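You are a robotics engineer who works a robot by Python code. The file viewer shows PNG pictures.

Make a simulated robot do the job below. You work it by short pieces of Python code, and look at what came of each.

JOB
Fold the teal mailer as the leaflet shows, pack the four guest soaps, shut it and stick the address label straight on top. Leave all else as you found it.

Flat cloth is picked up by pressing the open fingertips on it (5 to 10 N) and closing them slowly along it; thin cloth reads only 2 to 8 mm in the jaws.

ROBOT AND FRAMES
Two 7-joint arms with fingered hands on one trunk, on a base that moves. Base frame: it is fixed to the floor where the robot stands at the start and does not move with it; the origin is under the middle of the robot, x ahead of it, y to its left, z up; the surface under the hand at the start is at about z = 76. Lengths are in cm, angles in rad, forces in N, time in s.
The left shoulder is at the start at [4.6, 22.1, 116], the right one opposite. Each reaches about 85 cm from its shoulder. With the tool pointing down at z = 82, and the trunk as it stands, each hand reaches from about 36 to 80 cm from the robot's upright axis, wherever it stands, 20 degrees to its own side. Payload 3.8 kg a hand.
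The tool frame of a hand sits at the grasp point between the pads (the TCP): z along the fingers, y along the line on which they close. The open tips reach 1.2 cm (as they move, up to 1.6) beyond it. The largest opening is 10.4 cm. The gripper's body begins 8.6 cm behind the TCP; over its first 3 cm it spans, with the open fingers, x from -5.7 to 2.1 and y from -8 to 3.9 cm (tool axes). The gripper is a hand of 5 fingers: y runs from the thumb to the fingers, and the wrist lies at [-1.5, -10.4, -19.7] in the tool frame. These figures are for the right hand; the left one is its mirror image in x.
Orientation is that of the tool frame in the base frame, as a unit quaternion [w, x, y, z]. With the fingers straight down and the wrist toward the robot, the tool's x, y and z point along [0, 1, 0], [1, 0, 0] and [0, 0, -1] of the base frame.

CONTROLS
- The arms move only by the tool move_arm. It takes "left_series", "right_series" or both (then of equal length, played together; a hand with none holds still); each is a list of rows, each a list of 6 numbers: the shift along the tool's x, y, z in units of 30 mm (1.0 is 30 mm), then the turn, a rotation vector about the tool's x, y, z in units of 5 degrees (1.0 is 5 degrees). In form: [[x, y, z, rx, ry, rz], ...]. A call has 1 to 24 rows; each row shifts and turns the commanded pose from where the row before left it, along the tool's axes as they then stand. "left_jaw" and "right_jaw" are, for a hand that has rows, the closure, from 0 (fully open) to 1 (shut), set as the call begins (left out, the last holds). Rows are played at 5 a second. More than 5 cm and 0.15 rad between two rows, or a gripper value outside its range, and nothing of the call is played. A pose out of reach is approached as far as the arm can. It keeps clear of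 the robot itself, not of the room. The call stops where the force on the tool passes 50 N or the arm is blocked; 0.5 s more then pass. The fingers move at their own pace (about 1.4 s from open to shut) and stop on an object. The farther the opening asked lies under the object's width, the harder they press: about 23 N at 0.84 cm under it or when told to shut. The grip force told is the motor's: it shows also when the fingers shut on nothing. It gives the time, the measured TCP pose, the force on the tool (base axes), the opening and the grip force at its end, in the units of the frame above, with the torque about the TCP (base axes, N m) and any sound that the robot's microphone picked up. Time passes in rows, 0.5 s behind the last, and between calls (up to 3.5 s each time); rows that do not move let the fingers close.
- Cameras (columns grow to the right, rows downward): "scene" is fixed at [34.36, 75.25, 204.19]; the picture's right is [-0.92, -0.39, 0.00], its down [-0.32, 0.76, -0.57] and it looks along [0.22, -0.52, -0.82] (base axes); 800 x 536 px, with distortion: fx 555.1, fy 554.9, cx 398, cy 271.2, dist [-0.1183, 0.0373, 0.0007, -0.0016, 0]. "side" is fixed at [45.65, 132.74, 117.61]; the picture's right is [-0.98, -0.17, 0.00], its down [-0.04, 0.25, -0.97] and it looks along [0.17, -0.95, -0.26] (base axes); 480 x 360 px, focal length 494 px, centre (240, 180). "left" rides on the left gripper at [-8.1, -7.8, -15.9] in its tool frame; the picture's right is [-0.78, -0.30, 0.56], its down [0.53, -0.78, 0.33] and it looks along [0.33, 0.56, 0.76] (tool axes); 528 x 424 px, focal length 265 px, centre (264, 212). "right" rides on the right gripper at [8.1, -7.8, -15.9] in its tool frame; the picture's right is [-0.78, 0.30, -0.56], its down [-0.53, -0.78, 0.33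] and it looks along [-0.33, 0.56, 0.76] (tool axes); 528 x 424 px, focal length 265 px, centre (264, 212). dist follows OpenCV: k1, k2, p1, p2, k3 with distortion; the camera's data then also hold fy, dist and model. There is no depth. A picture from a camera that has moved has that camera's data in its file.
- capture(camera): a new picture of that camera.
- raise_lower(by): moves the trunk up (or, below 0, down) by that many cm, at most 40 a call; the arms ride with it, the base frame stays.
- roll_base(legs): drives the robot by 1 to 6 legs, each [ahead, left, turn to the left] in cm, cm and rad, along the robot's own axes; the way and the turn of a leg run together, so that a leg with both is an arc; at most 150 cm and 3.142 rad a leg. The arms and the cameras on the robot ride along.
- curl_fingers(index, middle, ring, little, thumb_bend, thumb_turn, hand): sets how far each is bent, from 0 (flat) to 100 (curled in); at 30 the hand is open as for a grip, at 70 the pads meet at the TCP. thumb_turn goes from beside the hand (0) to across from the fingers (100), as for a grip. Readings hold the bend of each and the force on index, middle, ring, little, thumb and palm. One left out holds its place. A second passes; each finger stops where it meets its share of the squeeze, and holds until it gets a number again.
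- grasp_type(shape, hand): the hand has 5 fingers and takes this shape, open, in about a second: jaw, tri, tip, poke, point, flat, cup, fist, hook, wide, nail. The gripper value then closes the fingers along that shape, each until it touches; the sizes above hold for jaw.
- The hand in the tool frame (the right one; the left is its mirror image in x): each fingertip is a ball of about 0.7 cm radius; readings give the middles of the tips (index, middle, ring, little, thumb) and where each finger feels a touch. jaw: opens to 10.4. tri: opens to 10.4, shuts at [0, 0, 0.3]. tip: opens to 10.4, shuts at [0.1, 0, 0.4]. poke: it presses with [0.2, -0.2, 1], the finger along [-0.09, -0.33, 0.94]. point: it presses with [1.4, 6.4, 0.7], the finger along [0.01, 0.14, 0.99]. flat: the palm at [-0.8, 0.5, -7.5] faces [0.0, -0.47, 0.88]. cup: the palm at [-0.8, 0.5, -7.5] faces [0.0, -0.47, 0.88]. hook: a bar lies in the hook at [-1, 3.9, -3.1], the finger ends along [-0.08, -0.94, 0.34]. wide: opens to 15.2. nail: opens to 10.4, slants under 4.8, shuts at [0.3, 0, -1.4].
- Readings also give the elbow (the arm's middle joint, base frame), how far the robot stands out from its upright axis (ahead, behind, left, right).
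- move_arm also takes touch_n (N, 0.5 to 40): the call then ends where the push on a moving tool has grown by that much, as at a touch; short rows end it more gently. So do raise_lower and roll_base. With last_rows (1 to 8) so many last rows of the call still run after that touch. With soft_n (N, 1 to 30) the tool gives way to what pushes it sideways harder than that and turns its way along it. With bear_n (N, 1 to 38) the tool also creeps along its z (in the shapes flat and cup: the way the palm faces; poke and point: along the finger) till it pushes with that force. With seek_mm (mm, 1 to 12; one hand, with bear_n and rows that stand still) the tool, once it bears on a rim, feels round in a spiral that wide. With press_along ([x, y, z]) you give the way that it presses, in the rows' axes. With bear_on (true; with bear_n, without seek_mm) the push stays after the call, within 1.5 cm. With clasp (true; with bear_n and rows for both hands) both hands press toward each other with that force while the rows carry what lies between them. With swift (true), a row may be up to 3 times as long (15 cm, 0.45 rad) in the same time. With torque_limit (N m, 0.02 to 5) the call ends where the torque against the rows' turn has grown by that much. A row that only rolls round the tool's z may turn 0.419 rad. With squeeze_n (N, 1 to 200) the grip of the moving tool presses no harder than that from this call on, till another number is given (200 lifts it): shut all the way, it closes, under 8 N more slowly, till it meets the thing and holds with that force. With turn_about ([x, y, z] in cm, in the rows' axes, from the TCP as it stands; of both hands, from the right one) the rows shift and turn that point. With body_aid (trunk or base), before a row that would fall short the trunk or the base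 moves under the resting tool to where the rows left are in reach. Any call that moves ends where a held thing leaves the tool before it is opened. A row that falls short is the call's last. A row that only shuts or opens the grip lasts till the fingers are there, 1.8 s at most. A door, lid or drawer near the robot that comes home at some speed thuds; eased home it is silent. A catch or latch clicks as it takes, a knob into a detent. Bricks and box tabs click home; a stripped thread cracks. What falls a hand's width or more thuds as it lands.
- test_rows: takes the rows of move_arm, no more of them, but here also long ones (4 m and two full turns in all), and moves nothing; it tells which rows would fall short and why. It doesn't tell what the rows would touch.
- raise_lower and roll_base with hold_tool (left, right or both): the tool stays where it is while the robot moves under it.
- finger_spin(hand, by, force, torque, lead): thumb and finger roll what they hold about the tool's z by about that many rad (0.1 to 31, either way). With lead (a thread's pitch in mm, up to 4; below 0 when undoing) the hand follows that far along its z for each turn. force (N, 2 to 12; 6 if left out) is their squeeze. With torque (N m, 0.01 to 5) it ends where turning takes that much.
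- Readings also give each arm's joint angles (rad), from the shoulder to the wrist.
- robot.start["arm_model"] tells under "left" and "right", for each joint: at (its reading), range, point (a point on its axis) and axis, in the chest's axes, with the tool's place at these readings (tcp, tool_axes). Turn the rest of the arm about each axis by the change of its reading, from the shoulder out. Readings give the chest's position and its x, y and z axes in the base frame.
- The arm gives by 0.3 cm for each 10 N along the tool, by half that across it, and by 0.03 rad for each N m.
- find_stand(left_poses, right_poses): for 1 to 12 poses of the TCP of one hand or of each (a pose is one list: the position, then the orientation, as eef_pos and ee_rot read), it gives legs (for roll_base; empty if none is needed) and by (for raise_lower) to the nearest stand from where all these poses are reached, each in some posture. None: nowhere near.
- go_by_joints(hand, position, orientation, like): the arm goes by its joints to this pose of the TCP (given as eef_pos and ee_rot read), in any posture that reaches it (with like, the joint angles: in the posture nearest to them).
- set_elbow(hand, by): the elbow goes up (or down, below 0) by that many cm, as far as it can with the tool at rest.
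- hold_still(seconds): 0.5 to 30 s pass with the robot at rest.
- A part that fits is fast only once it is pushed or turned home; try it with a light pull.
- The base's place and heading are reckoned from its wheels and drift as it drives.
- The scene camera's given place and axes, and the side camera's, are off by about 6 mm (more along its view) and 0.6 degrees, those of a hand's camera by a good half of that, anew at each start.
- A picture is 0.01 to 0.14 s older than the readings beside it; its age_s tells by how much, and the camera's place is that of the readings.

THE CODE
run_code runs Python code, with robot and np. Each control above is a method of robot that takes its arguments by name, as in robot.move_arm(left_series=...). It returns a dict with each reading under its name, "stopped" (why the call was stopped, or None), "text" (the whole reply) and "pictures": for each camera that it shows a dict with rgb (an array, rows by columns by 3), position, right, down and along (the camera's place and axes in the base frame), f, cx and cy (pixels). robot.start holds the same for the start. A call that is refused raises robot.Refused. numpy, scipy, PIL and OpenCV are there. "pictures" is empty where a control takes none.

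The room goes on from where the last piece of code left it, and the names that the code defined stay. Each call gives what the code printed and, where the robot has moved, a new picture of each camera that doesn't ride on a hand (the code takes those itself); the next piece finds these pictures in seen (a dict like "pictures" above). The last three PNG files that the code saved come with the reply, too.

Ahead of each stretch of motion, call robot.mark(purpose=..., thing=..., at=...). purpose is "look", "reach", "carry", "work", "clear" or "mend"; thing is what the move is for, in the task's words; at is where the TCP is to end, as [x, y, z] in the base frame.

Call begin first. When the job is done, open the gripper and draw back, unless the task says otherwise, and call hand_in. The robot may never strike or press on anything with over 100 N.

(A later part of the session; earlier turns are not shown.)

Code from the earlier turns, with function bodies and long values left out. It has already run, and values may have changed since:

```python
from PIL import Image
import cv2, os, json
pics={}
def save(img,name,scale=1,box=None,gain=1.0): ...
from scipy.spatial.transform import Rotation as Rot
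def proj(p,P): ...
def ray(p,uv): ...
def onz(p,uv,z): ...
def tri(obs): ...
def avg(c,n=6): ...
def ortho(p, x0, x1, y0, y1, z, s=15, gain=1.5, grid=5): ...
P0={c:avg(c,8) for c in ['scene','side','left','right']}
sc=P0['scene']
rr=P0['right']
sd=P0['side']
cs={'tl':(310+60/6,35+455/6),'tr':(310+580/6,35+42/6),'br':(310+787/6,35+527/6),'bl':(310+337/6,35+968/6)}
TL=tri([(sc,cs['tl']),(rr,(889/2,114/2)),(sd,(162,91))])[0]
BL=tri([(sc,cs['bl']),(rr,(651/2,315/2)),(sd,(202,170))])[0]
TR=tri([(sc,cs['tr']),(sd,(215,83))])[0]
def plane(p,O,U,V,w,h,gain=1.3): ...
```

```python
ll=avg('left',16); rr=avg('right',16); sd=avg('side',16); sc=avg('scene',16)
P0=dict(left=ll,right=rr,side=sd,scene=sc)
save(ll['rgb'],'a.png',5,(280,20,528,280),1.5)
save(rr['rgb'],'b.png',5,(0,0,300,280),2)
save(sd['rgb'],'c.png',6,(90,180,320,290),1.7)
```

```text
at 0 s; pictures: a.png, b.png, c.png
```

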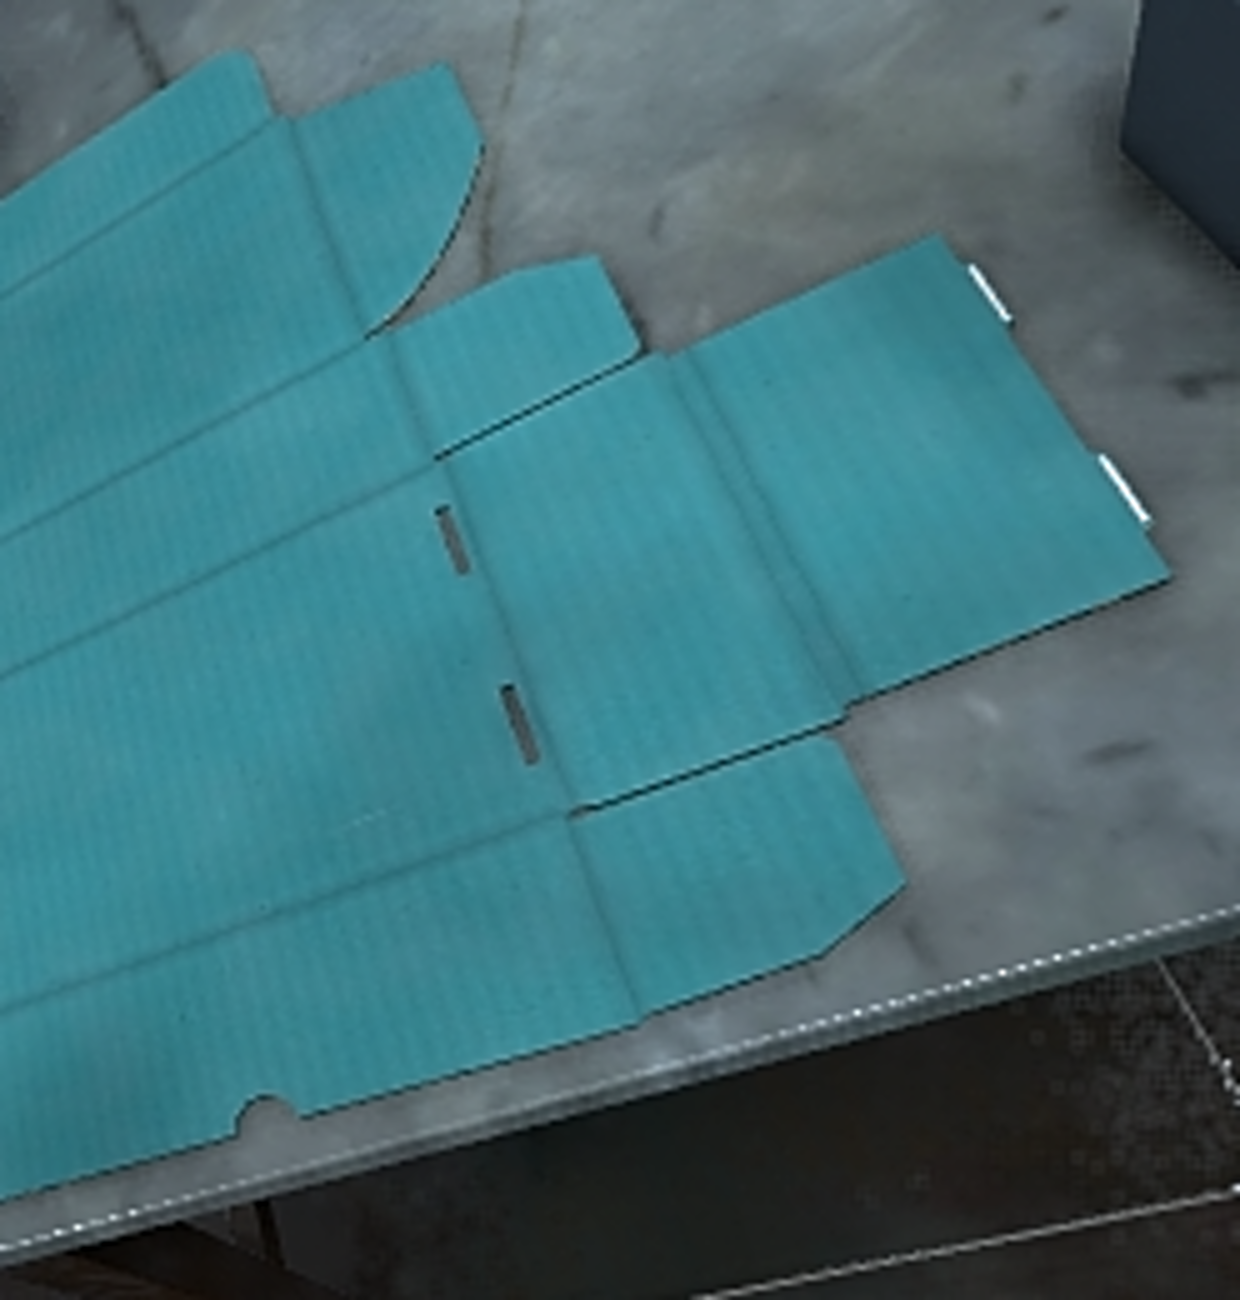

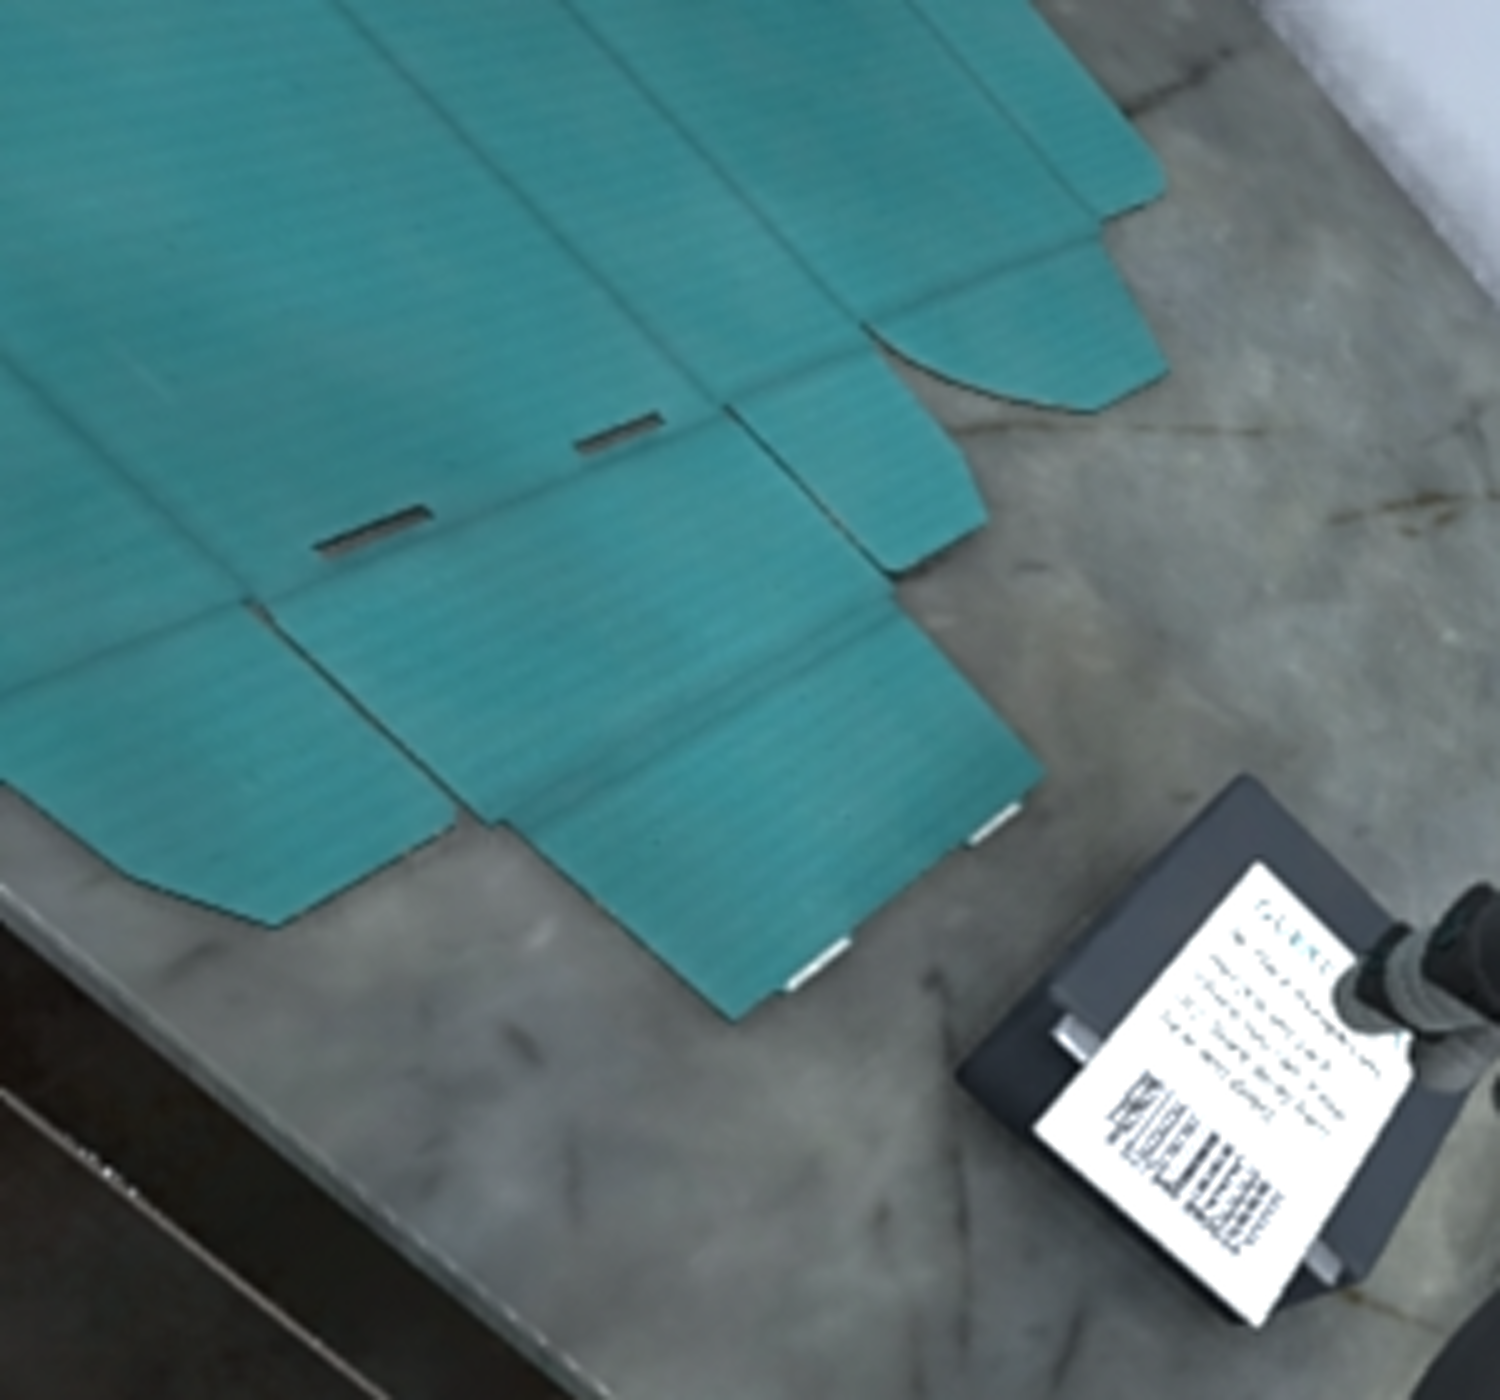

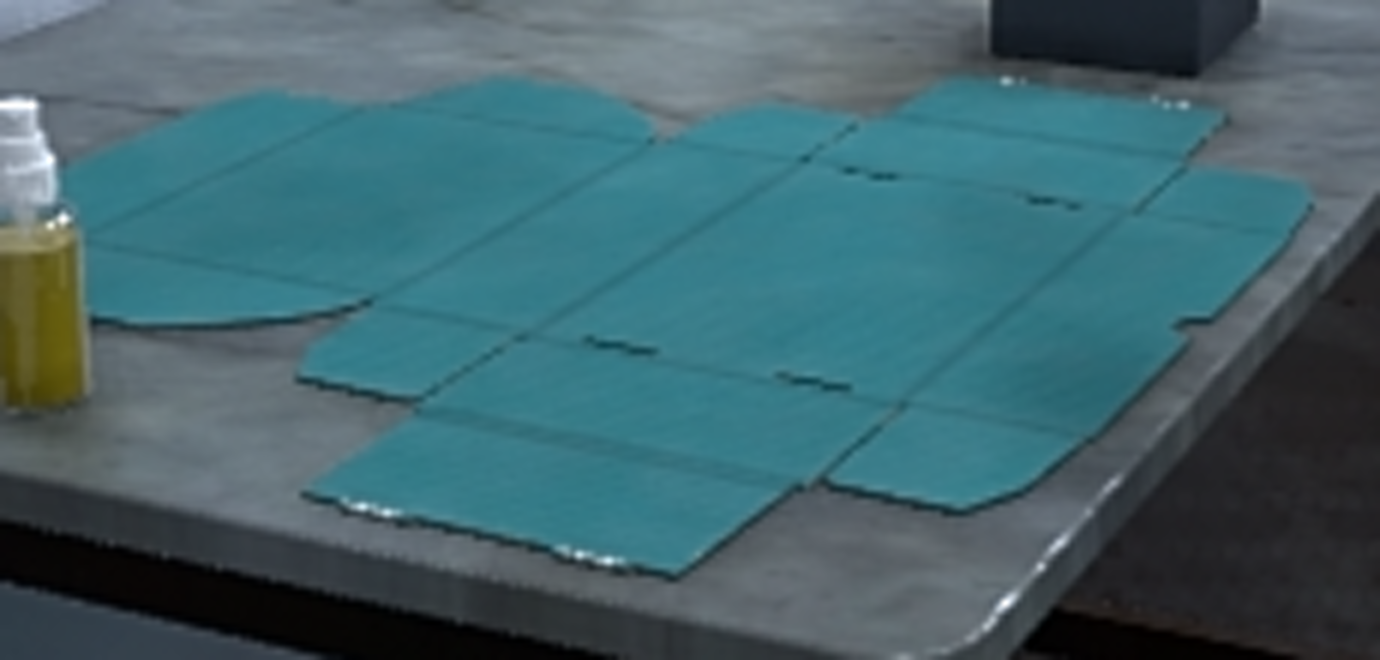

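```python
from scipy.optimize import least_squares
def ortho(p,x0,x1,y0,y1,z,s=15,gain=1.5,grid=5,T=None):
    xs=x1-(np.arange(int((x1-x0)*s)))/s; ys=y1-(np.arange(int((y1-y0)*s)))/s
    X,Y=np.meshgrid(xs,ys,indexing='ij')
    P=np.stack([X,Y,np.full_like(X,z)],-1)
    if T is not None: P=P@T[:3,:3].T+T[:3,3]
    uv=(proj(p,P)-0.5).astype(np.float32)
    im=cv2.remap(p['rgb'].astype(np.float32),uv[...,0],uv[...,1],cv2.INTER_CUBIC)
    im=np.clip(im*gain,0,255).astype(np.uint8).copy()
    if grid:
        for x in np.arange(np.ceil(x0/grid)*grid,x1,grid):
            r=int(round((x1-x)*s)); cv2.putText(im,'%g'%x,(2,r+4),0,0.4,(255,255,0),1)
            for y in np.arange(np.ceil(y0/grid)*grid,y1,grid):
                c=int(round((y1-y)*s)); cv2.drawMarker(im,(c,r),(255,255,0),cv2.MARKER_CROSS,5,1)
        for y in np.arange(np.ceil(y0/grid)*grid,y1,grid):
            c=int(round((y1-y)*s)); cv2.putText(im,'%g'%y,(c-8,12),0,0.4,(255,255,0),1)
    return im
L=lambda u,v:(280+u/5,20+v/5); R_=lambda u,v:(u/5,v/5); S_=lambda u,v:(90+u/6,180+v/6)
F={'A':[L(937,236),R_(1047,772),S_(945,78)],'B':[L(1171,578),R_(735,1021),S_(1227,115)],'C':[L(906,882),R_(274,927),S_(1302,182)],
'D':[L(570,816),R_(245,600),S_(1135,212)],'E':[L(436,458),R_(724,406),S_(803,160)],'F':[L(366,339),R_(863,324),S_(652,140)],'G':[L(444,63),R_(1168,372),S_(505,76)],'H':[L(597,257),R_(987,521),S_(768,102)]}
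for k,v in F.items():
    X,e=tri([(ll,v[0]),(rr,v[1])]); X2,e2=tri([(ll,v[0]),(rr,v[1]),(sd,v[2])]); print(k,X.round(2),e,X2.round(2))
def mkT(p,R):
    T=np.eye(4);T[:3,:3]=R;T[:3,3]=p;return T
def Rz(a): return Rot.from_euler('z',a,degrees=True).as_matrix()
def Rx(a): return Rot.from_euler('x',a,degrees=True).as_matrix()
def Ry(a): return Rot.from_euler('y',a,degrees=True).as_matrix()
TB=mkT([67.6,22.5,76],Rz(-14.4))
Image.fromarray(ortho(ll,-20,42,-31,31,0.2,s=20,T=TB,grid=2,gain=1.4)).save('a.png')
Image.fromarray(ortho(sc,-22,55,-80,33,0.2,s=12,T=TB,grid=5,gain=1.4)).save('b.png')
AM=robot.start['arm_model']
def fk(h,q,full=False):
    m=AM[h]; T=np.eye(4); pts=[];axs=[]
    for i in range(7):
        p=np.array(m['point'][i]);a=np.array(m['axis'][i]);a=a/np.linalg.norm(a)
        pts.append(T[:3,:3]@p+T[:3,3]);axs.append(T[:3,:3]@a)
        R=Rot.from_rotvec(a*(q[i]-m['at'][i])).as_matrix(); T=T@mkT(p-R@p,R)
    T=T@mkT(m['tcp'],np.array(m['tool_axes']).T)
    return (T,np.array(pts),np.array(axs)) if full else T
print(fk('right',AM['right']['at']))
```

```text
A [66.92 -5.21 76.54] [array([0.3, 0.6]), array([ 0.4, -0.5])] [67.28 -5.3  76.42]
B [53.31 -1.72 76.5 ] [array([0.6, 0.7]), array([ 0.5, -0.7])] [53.4  -1.73 76.51]
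C [49.46  7.7  76.59] [array([0.8, 1. ]), array([ 1. , -1.1])] [49.54  7.7  76.53]
D [56.3  13.24 76.66] [array([0.5, 0.8]), array([ 0.9, -0.9])] [56.38 13.25 76.61]
E [71.52  9.33 76.56] [array([0.5, 0.9]), array([ 0.7, -0.8])] [71.53  9.32 76.71]
F [78.88  8.31 76.42] [array([0.3, 0.6]), array([ 0.5, -0.5])] [78.68  8.29 76.82]
G [89.01 -0.78 76.22] [array([0.4, 1.1]), array([ 0.8, -0.8])] [88.47 -0.71 76.78]
H [74.82  1.12 76.51] [array([0.4, 0.8]), array([ 0.6, -0.7])] [74.85  1.12 76.7 ]
[[ 1.000e-04  9.920e-01  1.266e-01  4.623e+01]
 [ 1.000e+00 -1.000e-04  1.000e-04 -1.062e+01]
 [ 1.000e-04  1.266e-01 -9.920e-01 -1.384e+01]
 [ 0.000e+00  0.000e+00  0.000e+00  1.000e+00]]
at 0 s; pictures: a.png, b.png
```

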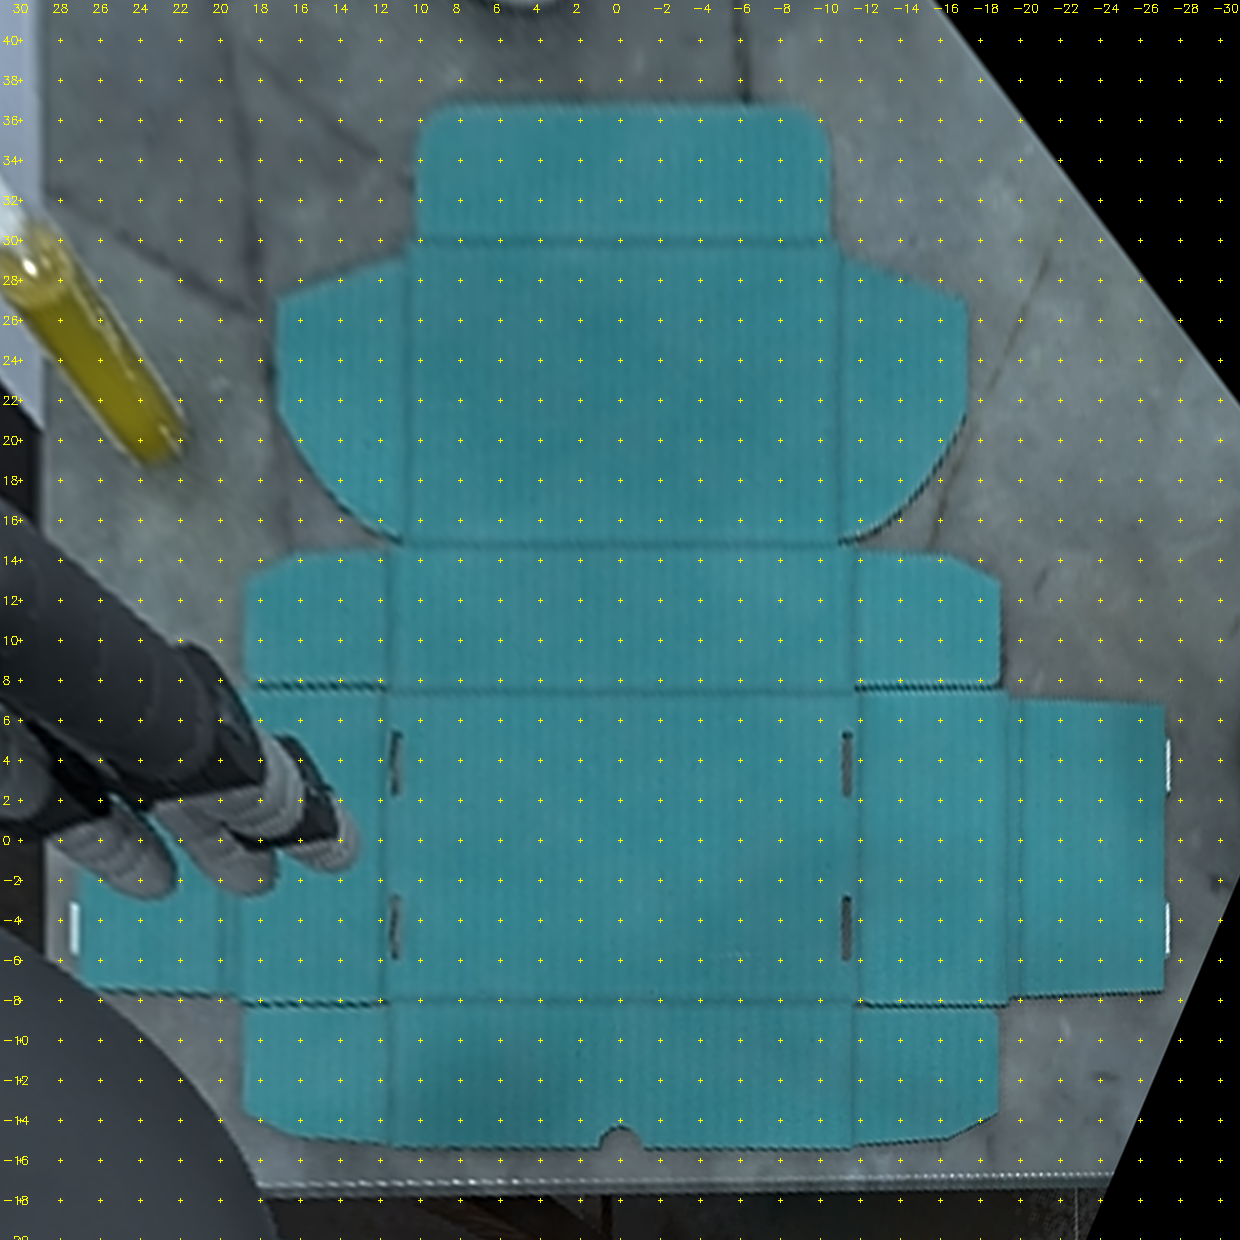

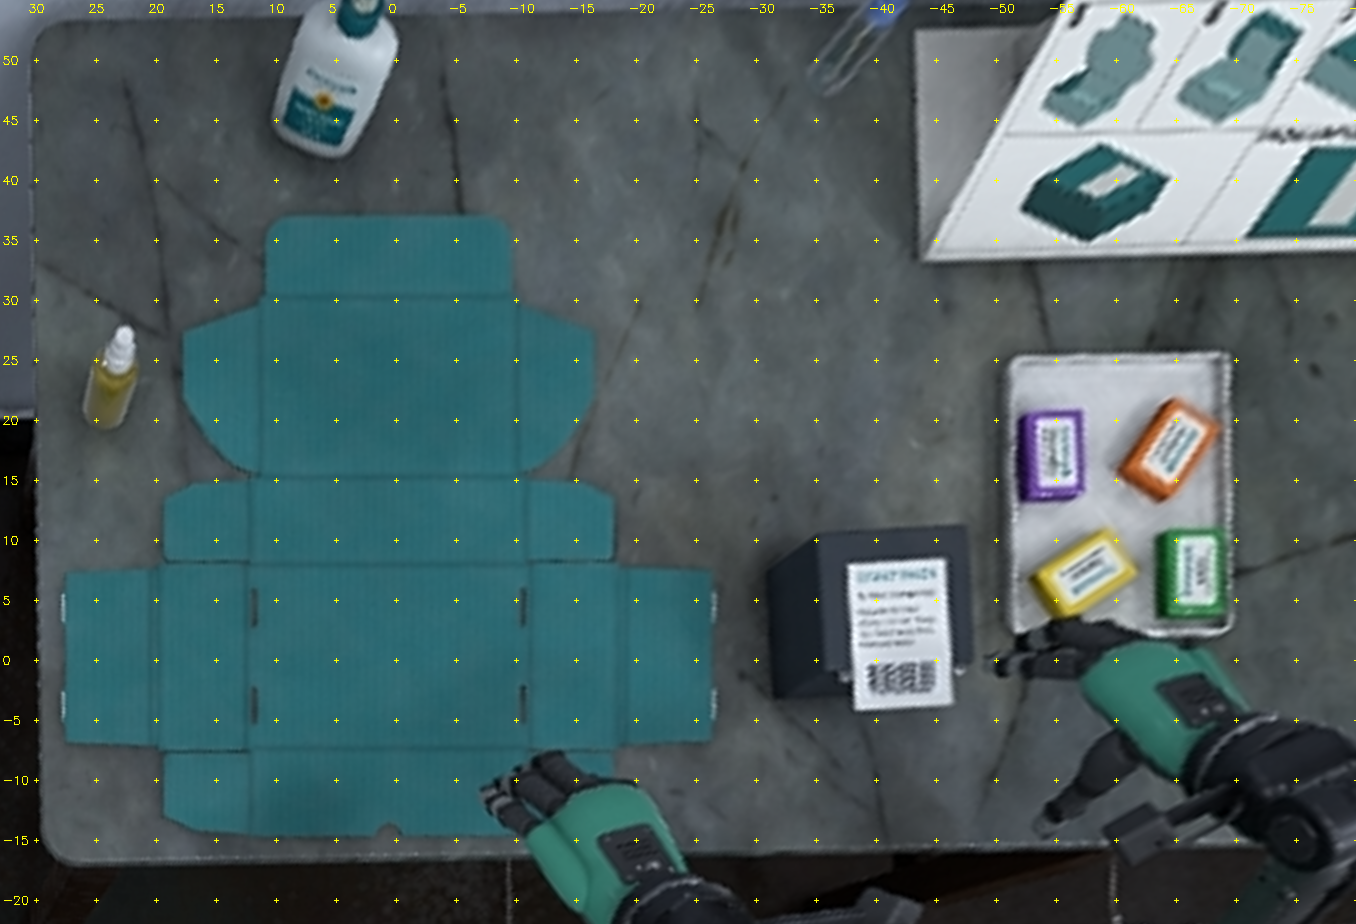

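```python
R0=np.array([[0,1,0],[1,0,0],[0,0,-1.]])
def ori(yaw=0,pitch=0,roll=0):
    # yaw: heading of tool y; pitch>0: fingers point more along that heading; roll about that heading
    return Rz(yaw)@Rx(roll)@Ry(-pitch)@R0
def ik(h,T,q0=None,w=0.02):
    rg=np.array(AM[h]['range']); mid=rg.mean(1); half=(rg[:,1]-rg[:,0])/2
    q=np.array(q0 if q0 is not None else [0.6,0.5,0,1.7,0,-1.2,0.])
    for it in range(80):
        Tc,pts,axs=fk(h,q,True)
        e=np.r_[(T[:3,3]-Tc[:3,3])/20,Rot.from_matrix(T[:3,:3]@Tc[:3,:3].T).as_rotvec()]
        J=np.vstack([np.cross(axs,Tc[:3,3]-pts).T/20,axs.T])
        Ji=J.T@np.linalg.inv(J@J.T+1e-3*np.eye(6))
        g=-((q-mid)/half)**5*0.3
        dq=Ji@e+(np.eye(7)-Ji@J)@g
        dq*=min(1,0.4/np.abs(dq).max())
        q=np.clip(q+dq,rg[:,0],rg[:,1])
        if np.abs(dq).max()<2e-3: break
    return q,np.linalg.norm(e),np.minimum(q-rg[:,0],rg[:,1]-q).min(),pts
tests=[('right',[12,-20,1],ori(70,10)),('right',[22,-18,1],ori(60,10)),('left',[3,5,1],ori(-30)),('right',[-16,-3,1],ori(0,10)),('right',[0,-28,1],ori(90,10)),('left',[0,28,1],ori(-90,10)),
('right',[0,-8,1],ori(90,0)),('left',[0,8,1],ori(-90,0)),('right',[8,-16,20],ori(50,50)),('right',[10,0,28],ori(20,40)),('right',[-5,0,12],ori(20,0)),('right',[17,-55,1],ori(0,0)),('right',[17,-65,1],ori(-20,0)),('right',[-2,-38,7],ori(0,80))]
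for d in [46,52,58]:
  for dz in [0,10]:
    ch=mkT([-d+0.6,-3,116.4+dz-76.3],Ry(7.3))
    out=[]
    for h,p,R in tests:
        q,e,m,pts=ik(h,np.linalg.inv(ch)@mkT(p,R)); out.append('%.2f'%m if e<0.02 else 'X%.1f'%e)
    print(d,dz,out)
```

```text
46 0 ['0.82', '0.40', '0.64', '0.24', '0.64', '0.56', '0.85', '0.82', '0.59', '0.44', '0.36', '0.65', 'X0.2', '0.69']
46 10 ['0.74', 'X0.3', '0.82', '0.53', '0.66', '0.58', '0.86', '0.88', '0.72', '0.52', '0.50', 'X0.2', 'X0.6', '0.71']
52 0 ['0.63', 'X0.3', '0.88', '0.34', '0.58', '0.49', '0.80', '0.76', '0.83', '0.66', '0.55', 'X0.2', 'X0.4', '0.74']
52 10 ['X0.2', 'X0.6', '0.77', '0.62', '0.59', '0.28', '0.71', '0.81', '0.68', '0.71', '0.69', 'X0.6', 'X0.9', '0.71']
58 0 ['X0.2', 'X0.7', '0.78', '0.48', '0.49', 'X0.0', '0.67', '0.70', '0.75', '0.70', '0.67', 'X0.5', 'X0.7', '0.76']
58 10 ['X0.5', 'X0.9', '0.67', '0.62', 'X0.2', 'X0.3', '0.18', '0.32', '0.62', '0.67', '0.71', 'X0.9', 'X1.0', '0.69']
at 0 s; pictures: none, as the robot has not moved
```

```python
def brief(r,hands=('left','right')):
    print('t',r['t'],'stopped:',r['stopped'])
    for h in hands:
        print(' ',h,'pos',r[h+'_eef_pos'],'F',r[h+'_ft_force'],'M',r[h+'_torque'],'gap',r[h+'_finger_gap'],r[h+'_shape'],'ff',r[h+'_finger forces'])
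    for l in r['text'].split('\n'):
        if not (l.startswith('left_') or l.startswith('right_') or l.startswith('t:') or l.startswith('chest') or l.startswith('stands') or l.startswith('trunk') or l.startswith('robot x')): print('  |',l)
def leg_to(cur,tgt):
    th=tgt[2]-cur[2]; d=Rz(-np.degrees(cur[2]))[:2,:2]@(np.array(tgt[:2])-np.array(cur[:2]))
    if abs(th)<1e-4: return [float(d[0]),float(d[1]),0.0]
    V=np.array([[np.sin(th),-(1-np.cos(th))],[1-np.cos(th),np.sin(th)]])/th
    a=np.linalg.solve(V,d); return [float(a[0]),float(a[1]),float(th)]
tg=(TB@[-48,-3,0,1])[:2]
leg=leg_to(robot.start['robot x, y, heading'],[tg[0],tg[1],np.radians(-14.4)]); print(leg)
robot.mark(purpose='reach',thing='teal mailer',at=[61.3,10.1,97.0])
r=robot.roll_base(legs=[leg]); print(r['text'])
LAST=r
P1={c:avg(c,8) for c in ['left','right','scene','side']}
Image.fromarray(ortho(P1['left'],-20,42,-31,31,0.4,s=18,T=TB,grid=2,gain=1.4)).save('a.png')
Image.fromarray(ortho(P1['right'],-20,42,-31,31,0.4,s=18,T=TB,grid=2,gain=1.8)).save('b.png')
```

```text
[16.22230762664046, 34.20872027196424, -0.2523274122871835]
t: 3.0
left_eef_pos: [69.71, 45.93, 102.39]
left_ee_rot: [0.0, 0.789, 0.614, -0.001]
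left_ft_force: [-0.2, -0.8, 0.5]
left_torque: [-0.01, -0.02, 0.04]
left_finger_gap: 10.37
left_gripper_force: 0.0
left_shape: jaw
left_bend: [30.0, 30.0, 30.0, 30.0, 30.0, 97.0]
left_finger forces: [0.1, 0.1, 0.1, 0.0, 0.1, 0.0]
left_fingertips: [[-0.56, 5.76, 0.34], [1.15, 5.81, 0.35], [2.79, 6.02, -0.05], [4.33, 5.74, -1.88], [-0.01, -5.87, 0.17]]
left_joint angles: [0.571, 0.747, -0.033, 2.34, 0.777, -1.918, 0.55]
left_elbow: [47.4, 68.43, 97.91]
right_eef_pos: [61.68, 10.45, 96.95]
right_ee_rot: [0.0, 0.789, 0.614, 0.0]
right_ft_force: [-0.5, 0.5, -0.1]
right_torque: [-0.01, 0.0, -0.01]
right_finger_gap: 10.34
right_gripper_force: 0.1
right_shape: jaw
right_bend: [30.0, 30.0, 30.0, 30.0, 30.0, 97.0]
right_finger forces: [0.0, 0.1, 0.1, 0.0, 0.1, 0.0]
right_fingertips: [[0.58, 5.81, 0.31], [-1.19, 5.92, 0.4], [-2.79, 5.95, -0.03], [-4.39, 5.67, -1.87], [0.02, -5.93, 0.24]]
right_joint angles: [0.471, -0.058, -0.323, 2.283, -0.162, -2.009, 0.225]
right_elbow: [32.39, 8.71, 89.47]
trunk travel left (down, up): [-23.8, 21.9]
robot x, y, heading: [20.75, 31.73, -0.248]
stands out: [52.4, 38.6, 49.6, 33.1]
chest position: [21.45, 31.54, 116.61]
chest axes: [[0.9617, -0.2432, -0.1263], [0.2452, 0.9695, 0.0003], [0.1224, -0.0312, 0.992]]
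at 3 s; pictures: scene, side, a.png, b.png
```

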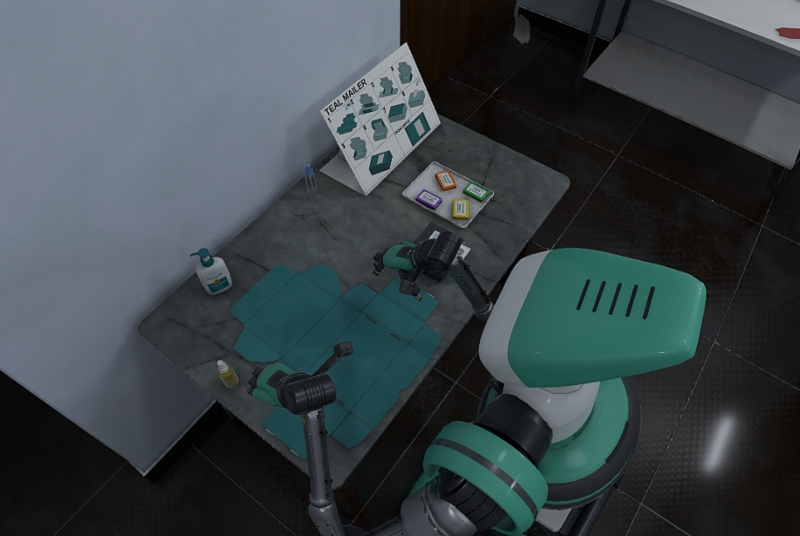

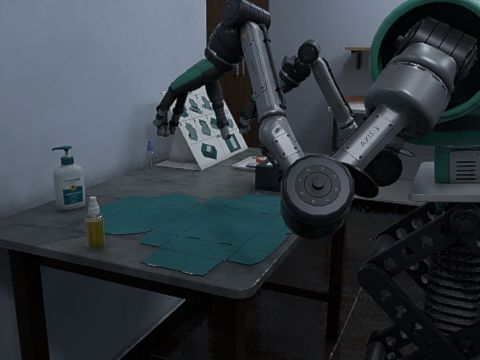

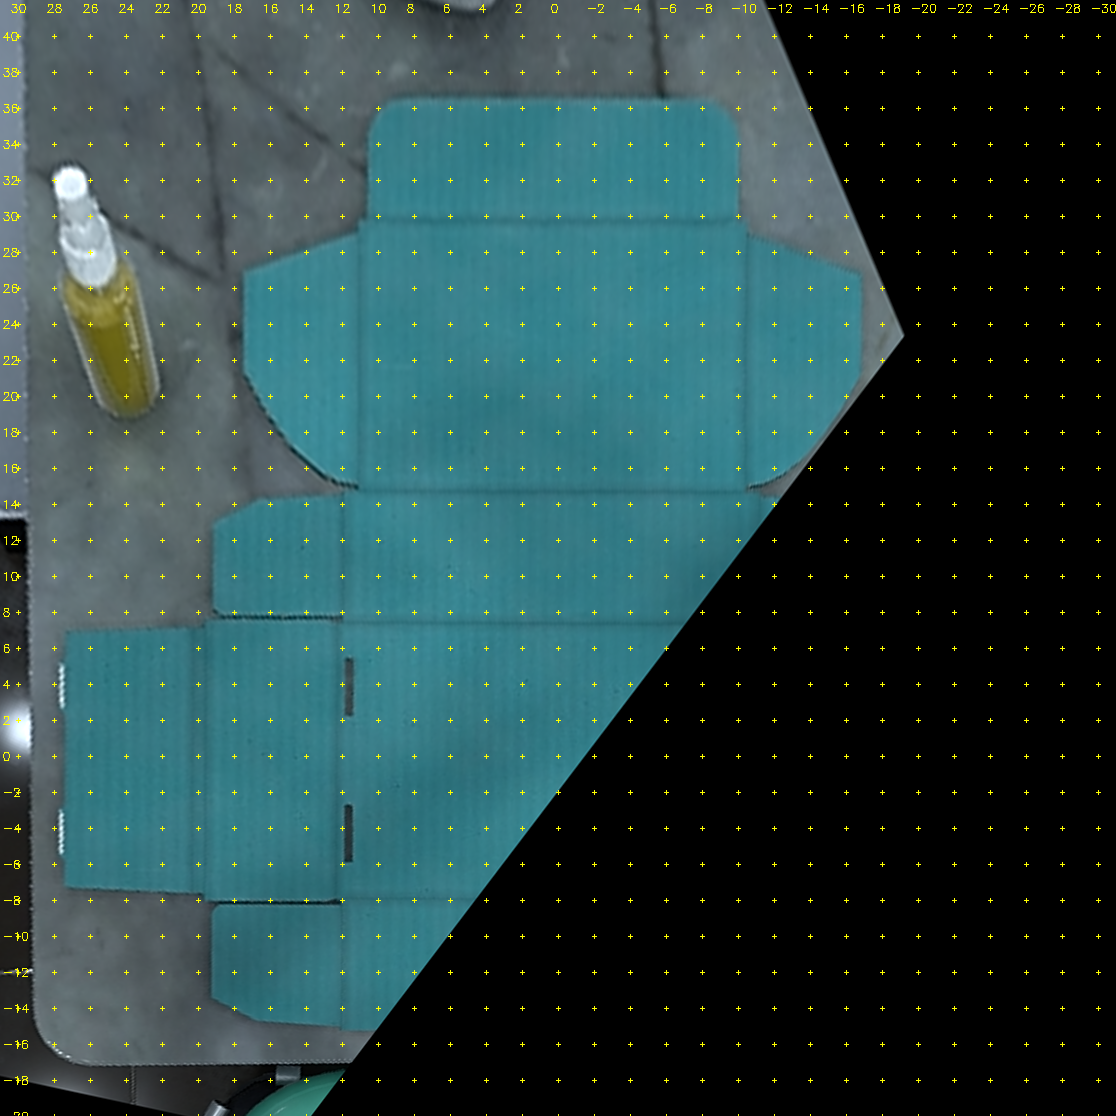

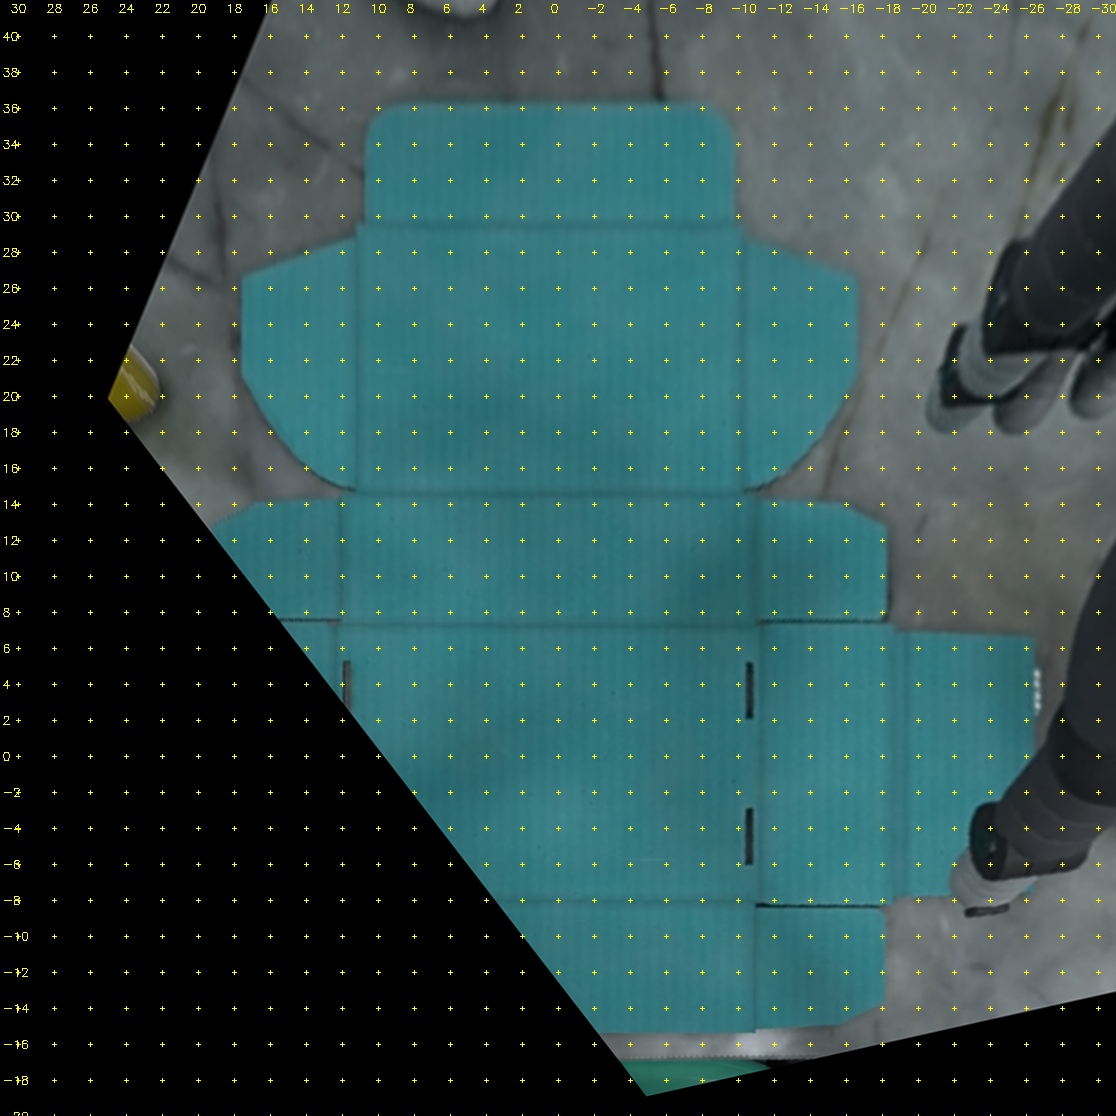

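```python
TB=TB@mkT([-0.25,0.45,0.3],np.eye(3)); TW=TB.copy(); TWi=np.linalg.inv(TW)
def quatT(r,h):
    q=r[h+'_ee_rot']; return mkT(r[h+'_eef_pos'],Rot.from_quat([q[1],q[2],q[3],q[0]]).as_matrix())
def cur(h,r=None): return TWi@quatT(r or LAST,h)
def tipsW(h,r=None):
    r=r or LAST; T=cur(h,r); return np.array(r[h+'_fingertips'])@T[:3,:3].T+T[:3,3]
def toW(p): return (TWi@np.r_[p,1])[:3]
def toB(p): return (TW@np.r_[p,1])[:3]
def ypr(R):
    a=Rot.from_matrix(R@R0.T).as_euler('ZXY',degrees=True); return np.array([a[0],-a[2],a[1]])
def brief(r,hands=('left','right'),tips=False):
    print('t',r['t'],'stopped:',r['stopped'])
    for h in hands:
        T=cur(h,r)
        print(' ',h,'W',T[:3,3].round(2),'ypr',ypr(T[:3,:3]).round(1),'F',(TWi[:3,:3]@r[h+'_ft_force']).round(1),'gap',r[h+'_finger_gap'],r[h+'_shape'],'ff',r[h+'_finger forces'],'elb',toW(r[h+'_elbow']).round(0))
        if tips: print('    tipsW',tipsW(h,r).round(2).tolist(),'\n    tool',r[h+'_fingertips'],'bend',r[h+'_bend'],'q',r[h+'_joint angles'])
    for l in r['text'].split('\n'):
        if l.strip() and not (l.startswith('left_') or l.startswith('right_') or l.startswith('t:') or l.startswith('chest') or l.startswith('stands') or l.startswith('trunk') or l.startswith('robot x')): print('  |',l)
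def mark(purpose,thing,at): robot.mark(purpose=purpose,thing=thing,at=[round(float(v),1) for v in toB(np.array(at,float))])
mark('reach','front wall of the teal mailer',[-14,-4,3])
r=robot.grasp_type(shape='nail',hand='right'); LAST=r; brief(r,tips=True); print(r['text'])
p=avg('right',6); save(p['rgb'],'a.png',2,None,2)
p=avg('side',6); save(p['rgb'],'b.png',6,(200,30,340,160),2)
```

```text
t 3.9 stopped: None
  left W [-3.51 22.8  26.08] ypr [ 0.2 -0.1 -0.1] F [-0.3  0.2 -0.8] gap 10.37 jaw ff [0.0, 0.0, 0.0, 0.0, 0.1, 0.0] elb [-31.  39.  22.]
    tipsW [[2.25, 22.25, 25.73], [2.3, 23.96, 25.72], [2.5, 25.6, 26.12], [2.22, 27.15, 27.95], [-9.38, 22.77, 25.92]] 
    tool [[-0.56, 5.76, 0.34], [1.15, 5.81, 0.35], [2.79, 6.02, -0.05], [4.33, 5.74, -1.88], [-0.01, -5.87, 0.17]] bend [30.0, 30.0, 30.0, 30.0, 30.0, 97.0] q [0.571, 0.747, -0.033, 2.34, 0.777, -1.918, 0.55]
  right W [ -2.48 -13.56  20.65] ypr [ 0.2 -0.   0. ] F [-0.3  0.3 -0.3] gap 10.34 nail ff [0.0, 0.0, 0.0, 0.1, 0.0, 0.0] elb [-30. -22.  13.]
    tipsW [[3.33, -13.46, 20.43], [-2.72, -14.55, 25.26], [-3.18, -16.06, 26.01], [-3.42, -17.32, 26.33], [-8.41, -13.56, 20.41]] 
    tool [[0.08, 5.81, 0.22], [-0.99, -0.25, -4.61], [-2.5, -0.71, -5.36], [-3.76, -0.96, -5.68], [0.02, -5.93, 0.24]] bend [31.0, 92.0, 93.0, 92.0, 30.0, 97.0] q [0.471, -0.058, -0.323, 2.283, -0.162, -2.009, 0.225]
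t: 3.9
left_eef_pos: [69.74, 45.95, 102.38]
left_ee_rot: [0.0, 0.789, 0.614, -0.001]
left_ft_force: [-0.2, 0.3, -0.8]
left_torque: [0.0, 0.01, 0.02]
left_finger_gap: 10.37
left_gripper_force: 0.0
left_shape: jaw
left_bend: [30.0, 30.0, 30.0, 30.0, 30.0, 97.0]
left_finger forces: [0.0, 0.0, 0.0, 0.0, 0.1, 0.0]
left_fingertips: [[-0.56, 5.76, 0.34], [1.15, 5.81, 0.35], [2.79, 6.02, -0.05], [4.33, 5.74, -1.88], [-0.01, -5.87, 0.17]]
left_joint angles: [0.571, 0.747, -0.033, 2.34, 0.777, -1.918, 0.55]
left_elbow: [47.4, 68.43, 97.91]
right_eef_pos: [61.7, 10.48, 96.95]
right_ee_rot: [0.0, 0.789, 0.614, 0.0]
right_ft_force: [-0.2, 0.4, -0.3]
right_torque: [0.0, -0.01, 0.01]
right_finger_gap: 10.34
right_gripper_force: 0.0
right_shape: nail
right_bend: [31.0, 92.0, 93.0, 92.0, 30.0, 97.0]
right_finger forces: [0.0, 0.0, 0.0, 0.1, 0.0, 0.0]
right_fingertips: [[0.08, 5.81, 0.22], [-0.99, -0.25, -4.61], [-2.5, -0.71, -5.36], [-3.76, -0.96, -5.68], [0.02, -5.93, 0.24]]
right_joint angles: [0.471, -0.058, -0.323, 2.283, -0.162, -2.009, 0.225]
right_elbow: [32.8, 8.68, 89.62]
trunk travel left (down, up): [-23.8, 21.9]
robot x, y, heading: [20.75, 31.72, -0.248]
stands out: [51.5, 38.6, 49.7, 33.1]
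chest position: [21.48, 31.56, 116.61]
chest axes: [[0.9617, -0.2432, -0.1265], [0.2452, 0.9695, -0.0001], [0.1227, -0.0309, 0.992]]
at 4 s; pictures: scene, side, a.png, b.png
```

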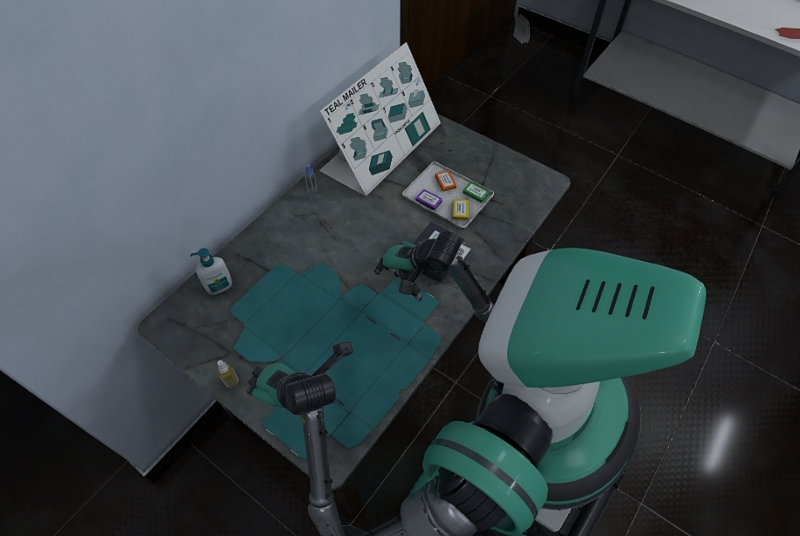

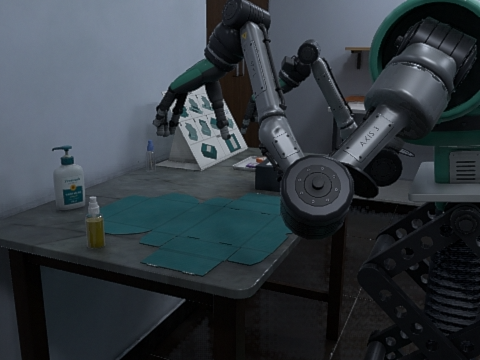

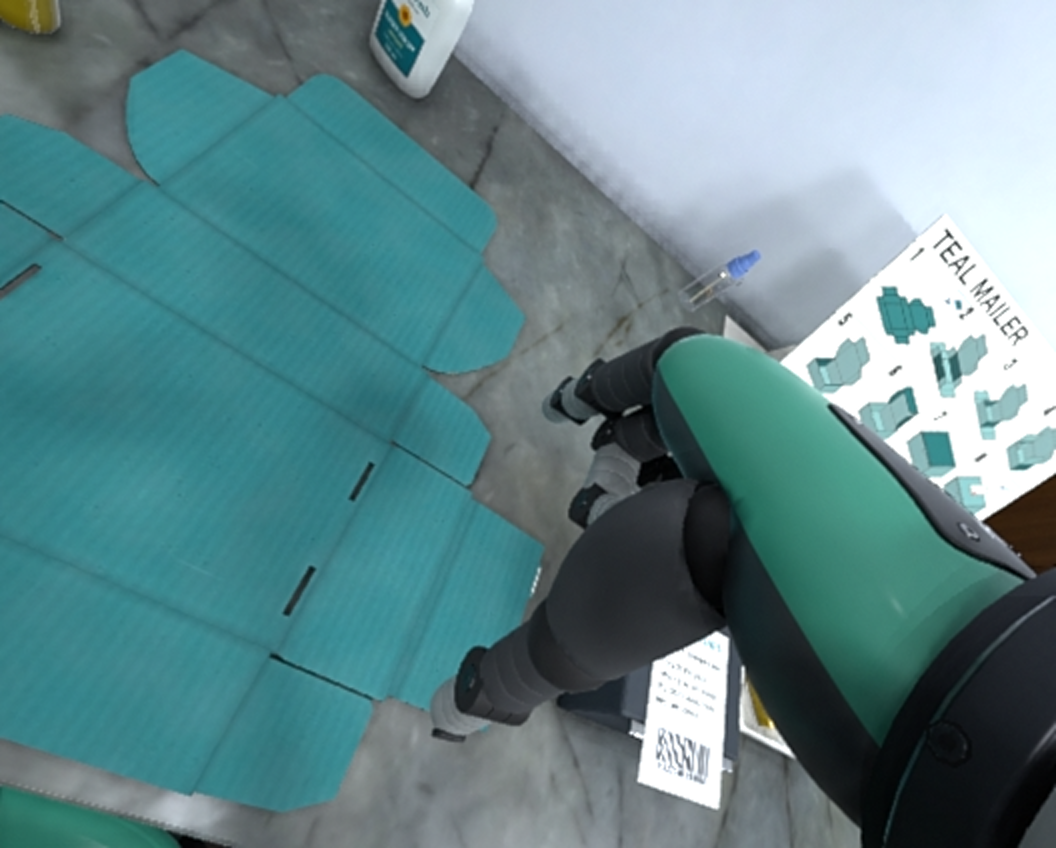

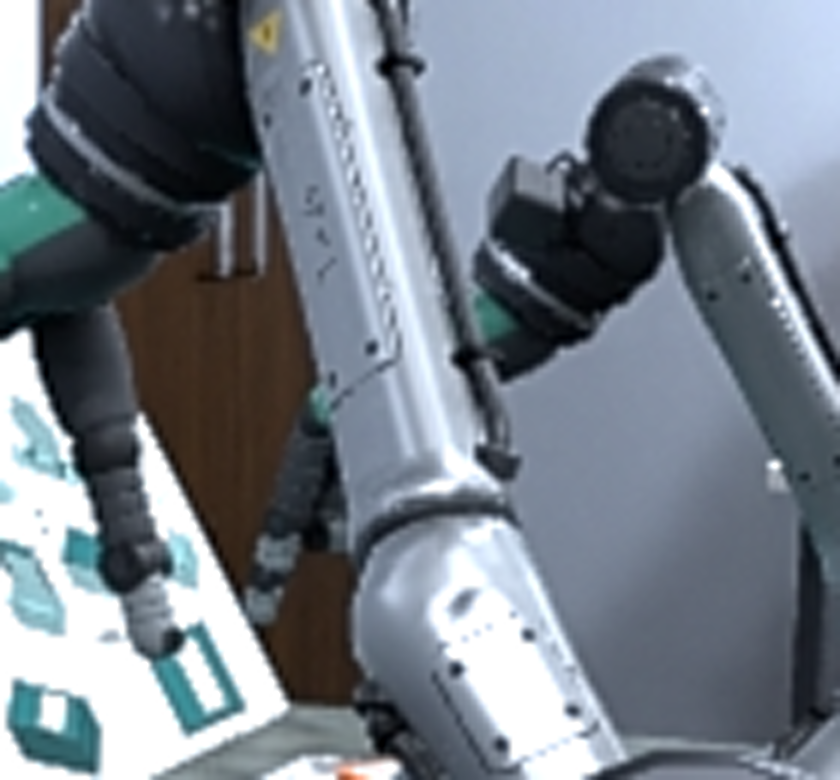

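```python
def zoom(p,Pw,half,scale,gain=2,marks=None):
    uv=proj(p,toB(Pw)); x0,y0=int(uv[0]-half),int(uv[1]-half)
    M=np.array([[1/scale,0,x0+0.5/scale-0.5],[0,1/scale,y0+0.5/scale-0.5]])
    im=cv2.warpAffine(p['rgb'].astype(np.float32),M,(int(2*half*scale),)*2,flags=cv2.INTER_CUBIC|cv2.WARP_INVERSE_MAP)
    im=(255*np.clip(im*gain/255,0,1)**0.8).astype(np.uint8).copy()
    for m in (marks if marks is not None else []):
        q=(proj(p,toB(m))-[x0,y0])*scale; d=(toB(m)-p['position'])@p['along']
        cv2.circle(im,(int(q[0]),int(q[1])),int(0.7*p['f']/d*scale),(255,0,0),1); cv2.circle(im,(int(q[0]),int(q[1])),2,(255,0,0),-1)
    return im
pr=avg('right',12); pl=avg('left',12); ps=avg('side',12)
tr=tipsW('right'); tl=tipsW('left')
a=np.hstack([zoom(pr,tr[4],35,8,2,tr[[4]]),zoom(pr,tr[0],35,8,2,tr[[0]])])
b=np.hstack([zoom(pl,tl[4],35,8,2,tl[[4]]),zoom(pl,tl[0],35,8,2,tl[:3])])
Image.fromarray(np.vstack([a,b])).save('a.png')
Image.fromarray(zoom(ps,cur('left')[:3,3]+[0,0,6],70,8,2,tl)).save('b.png')
```

```text
at 4 s; pictures: a.png, b.png
```

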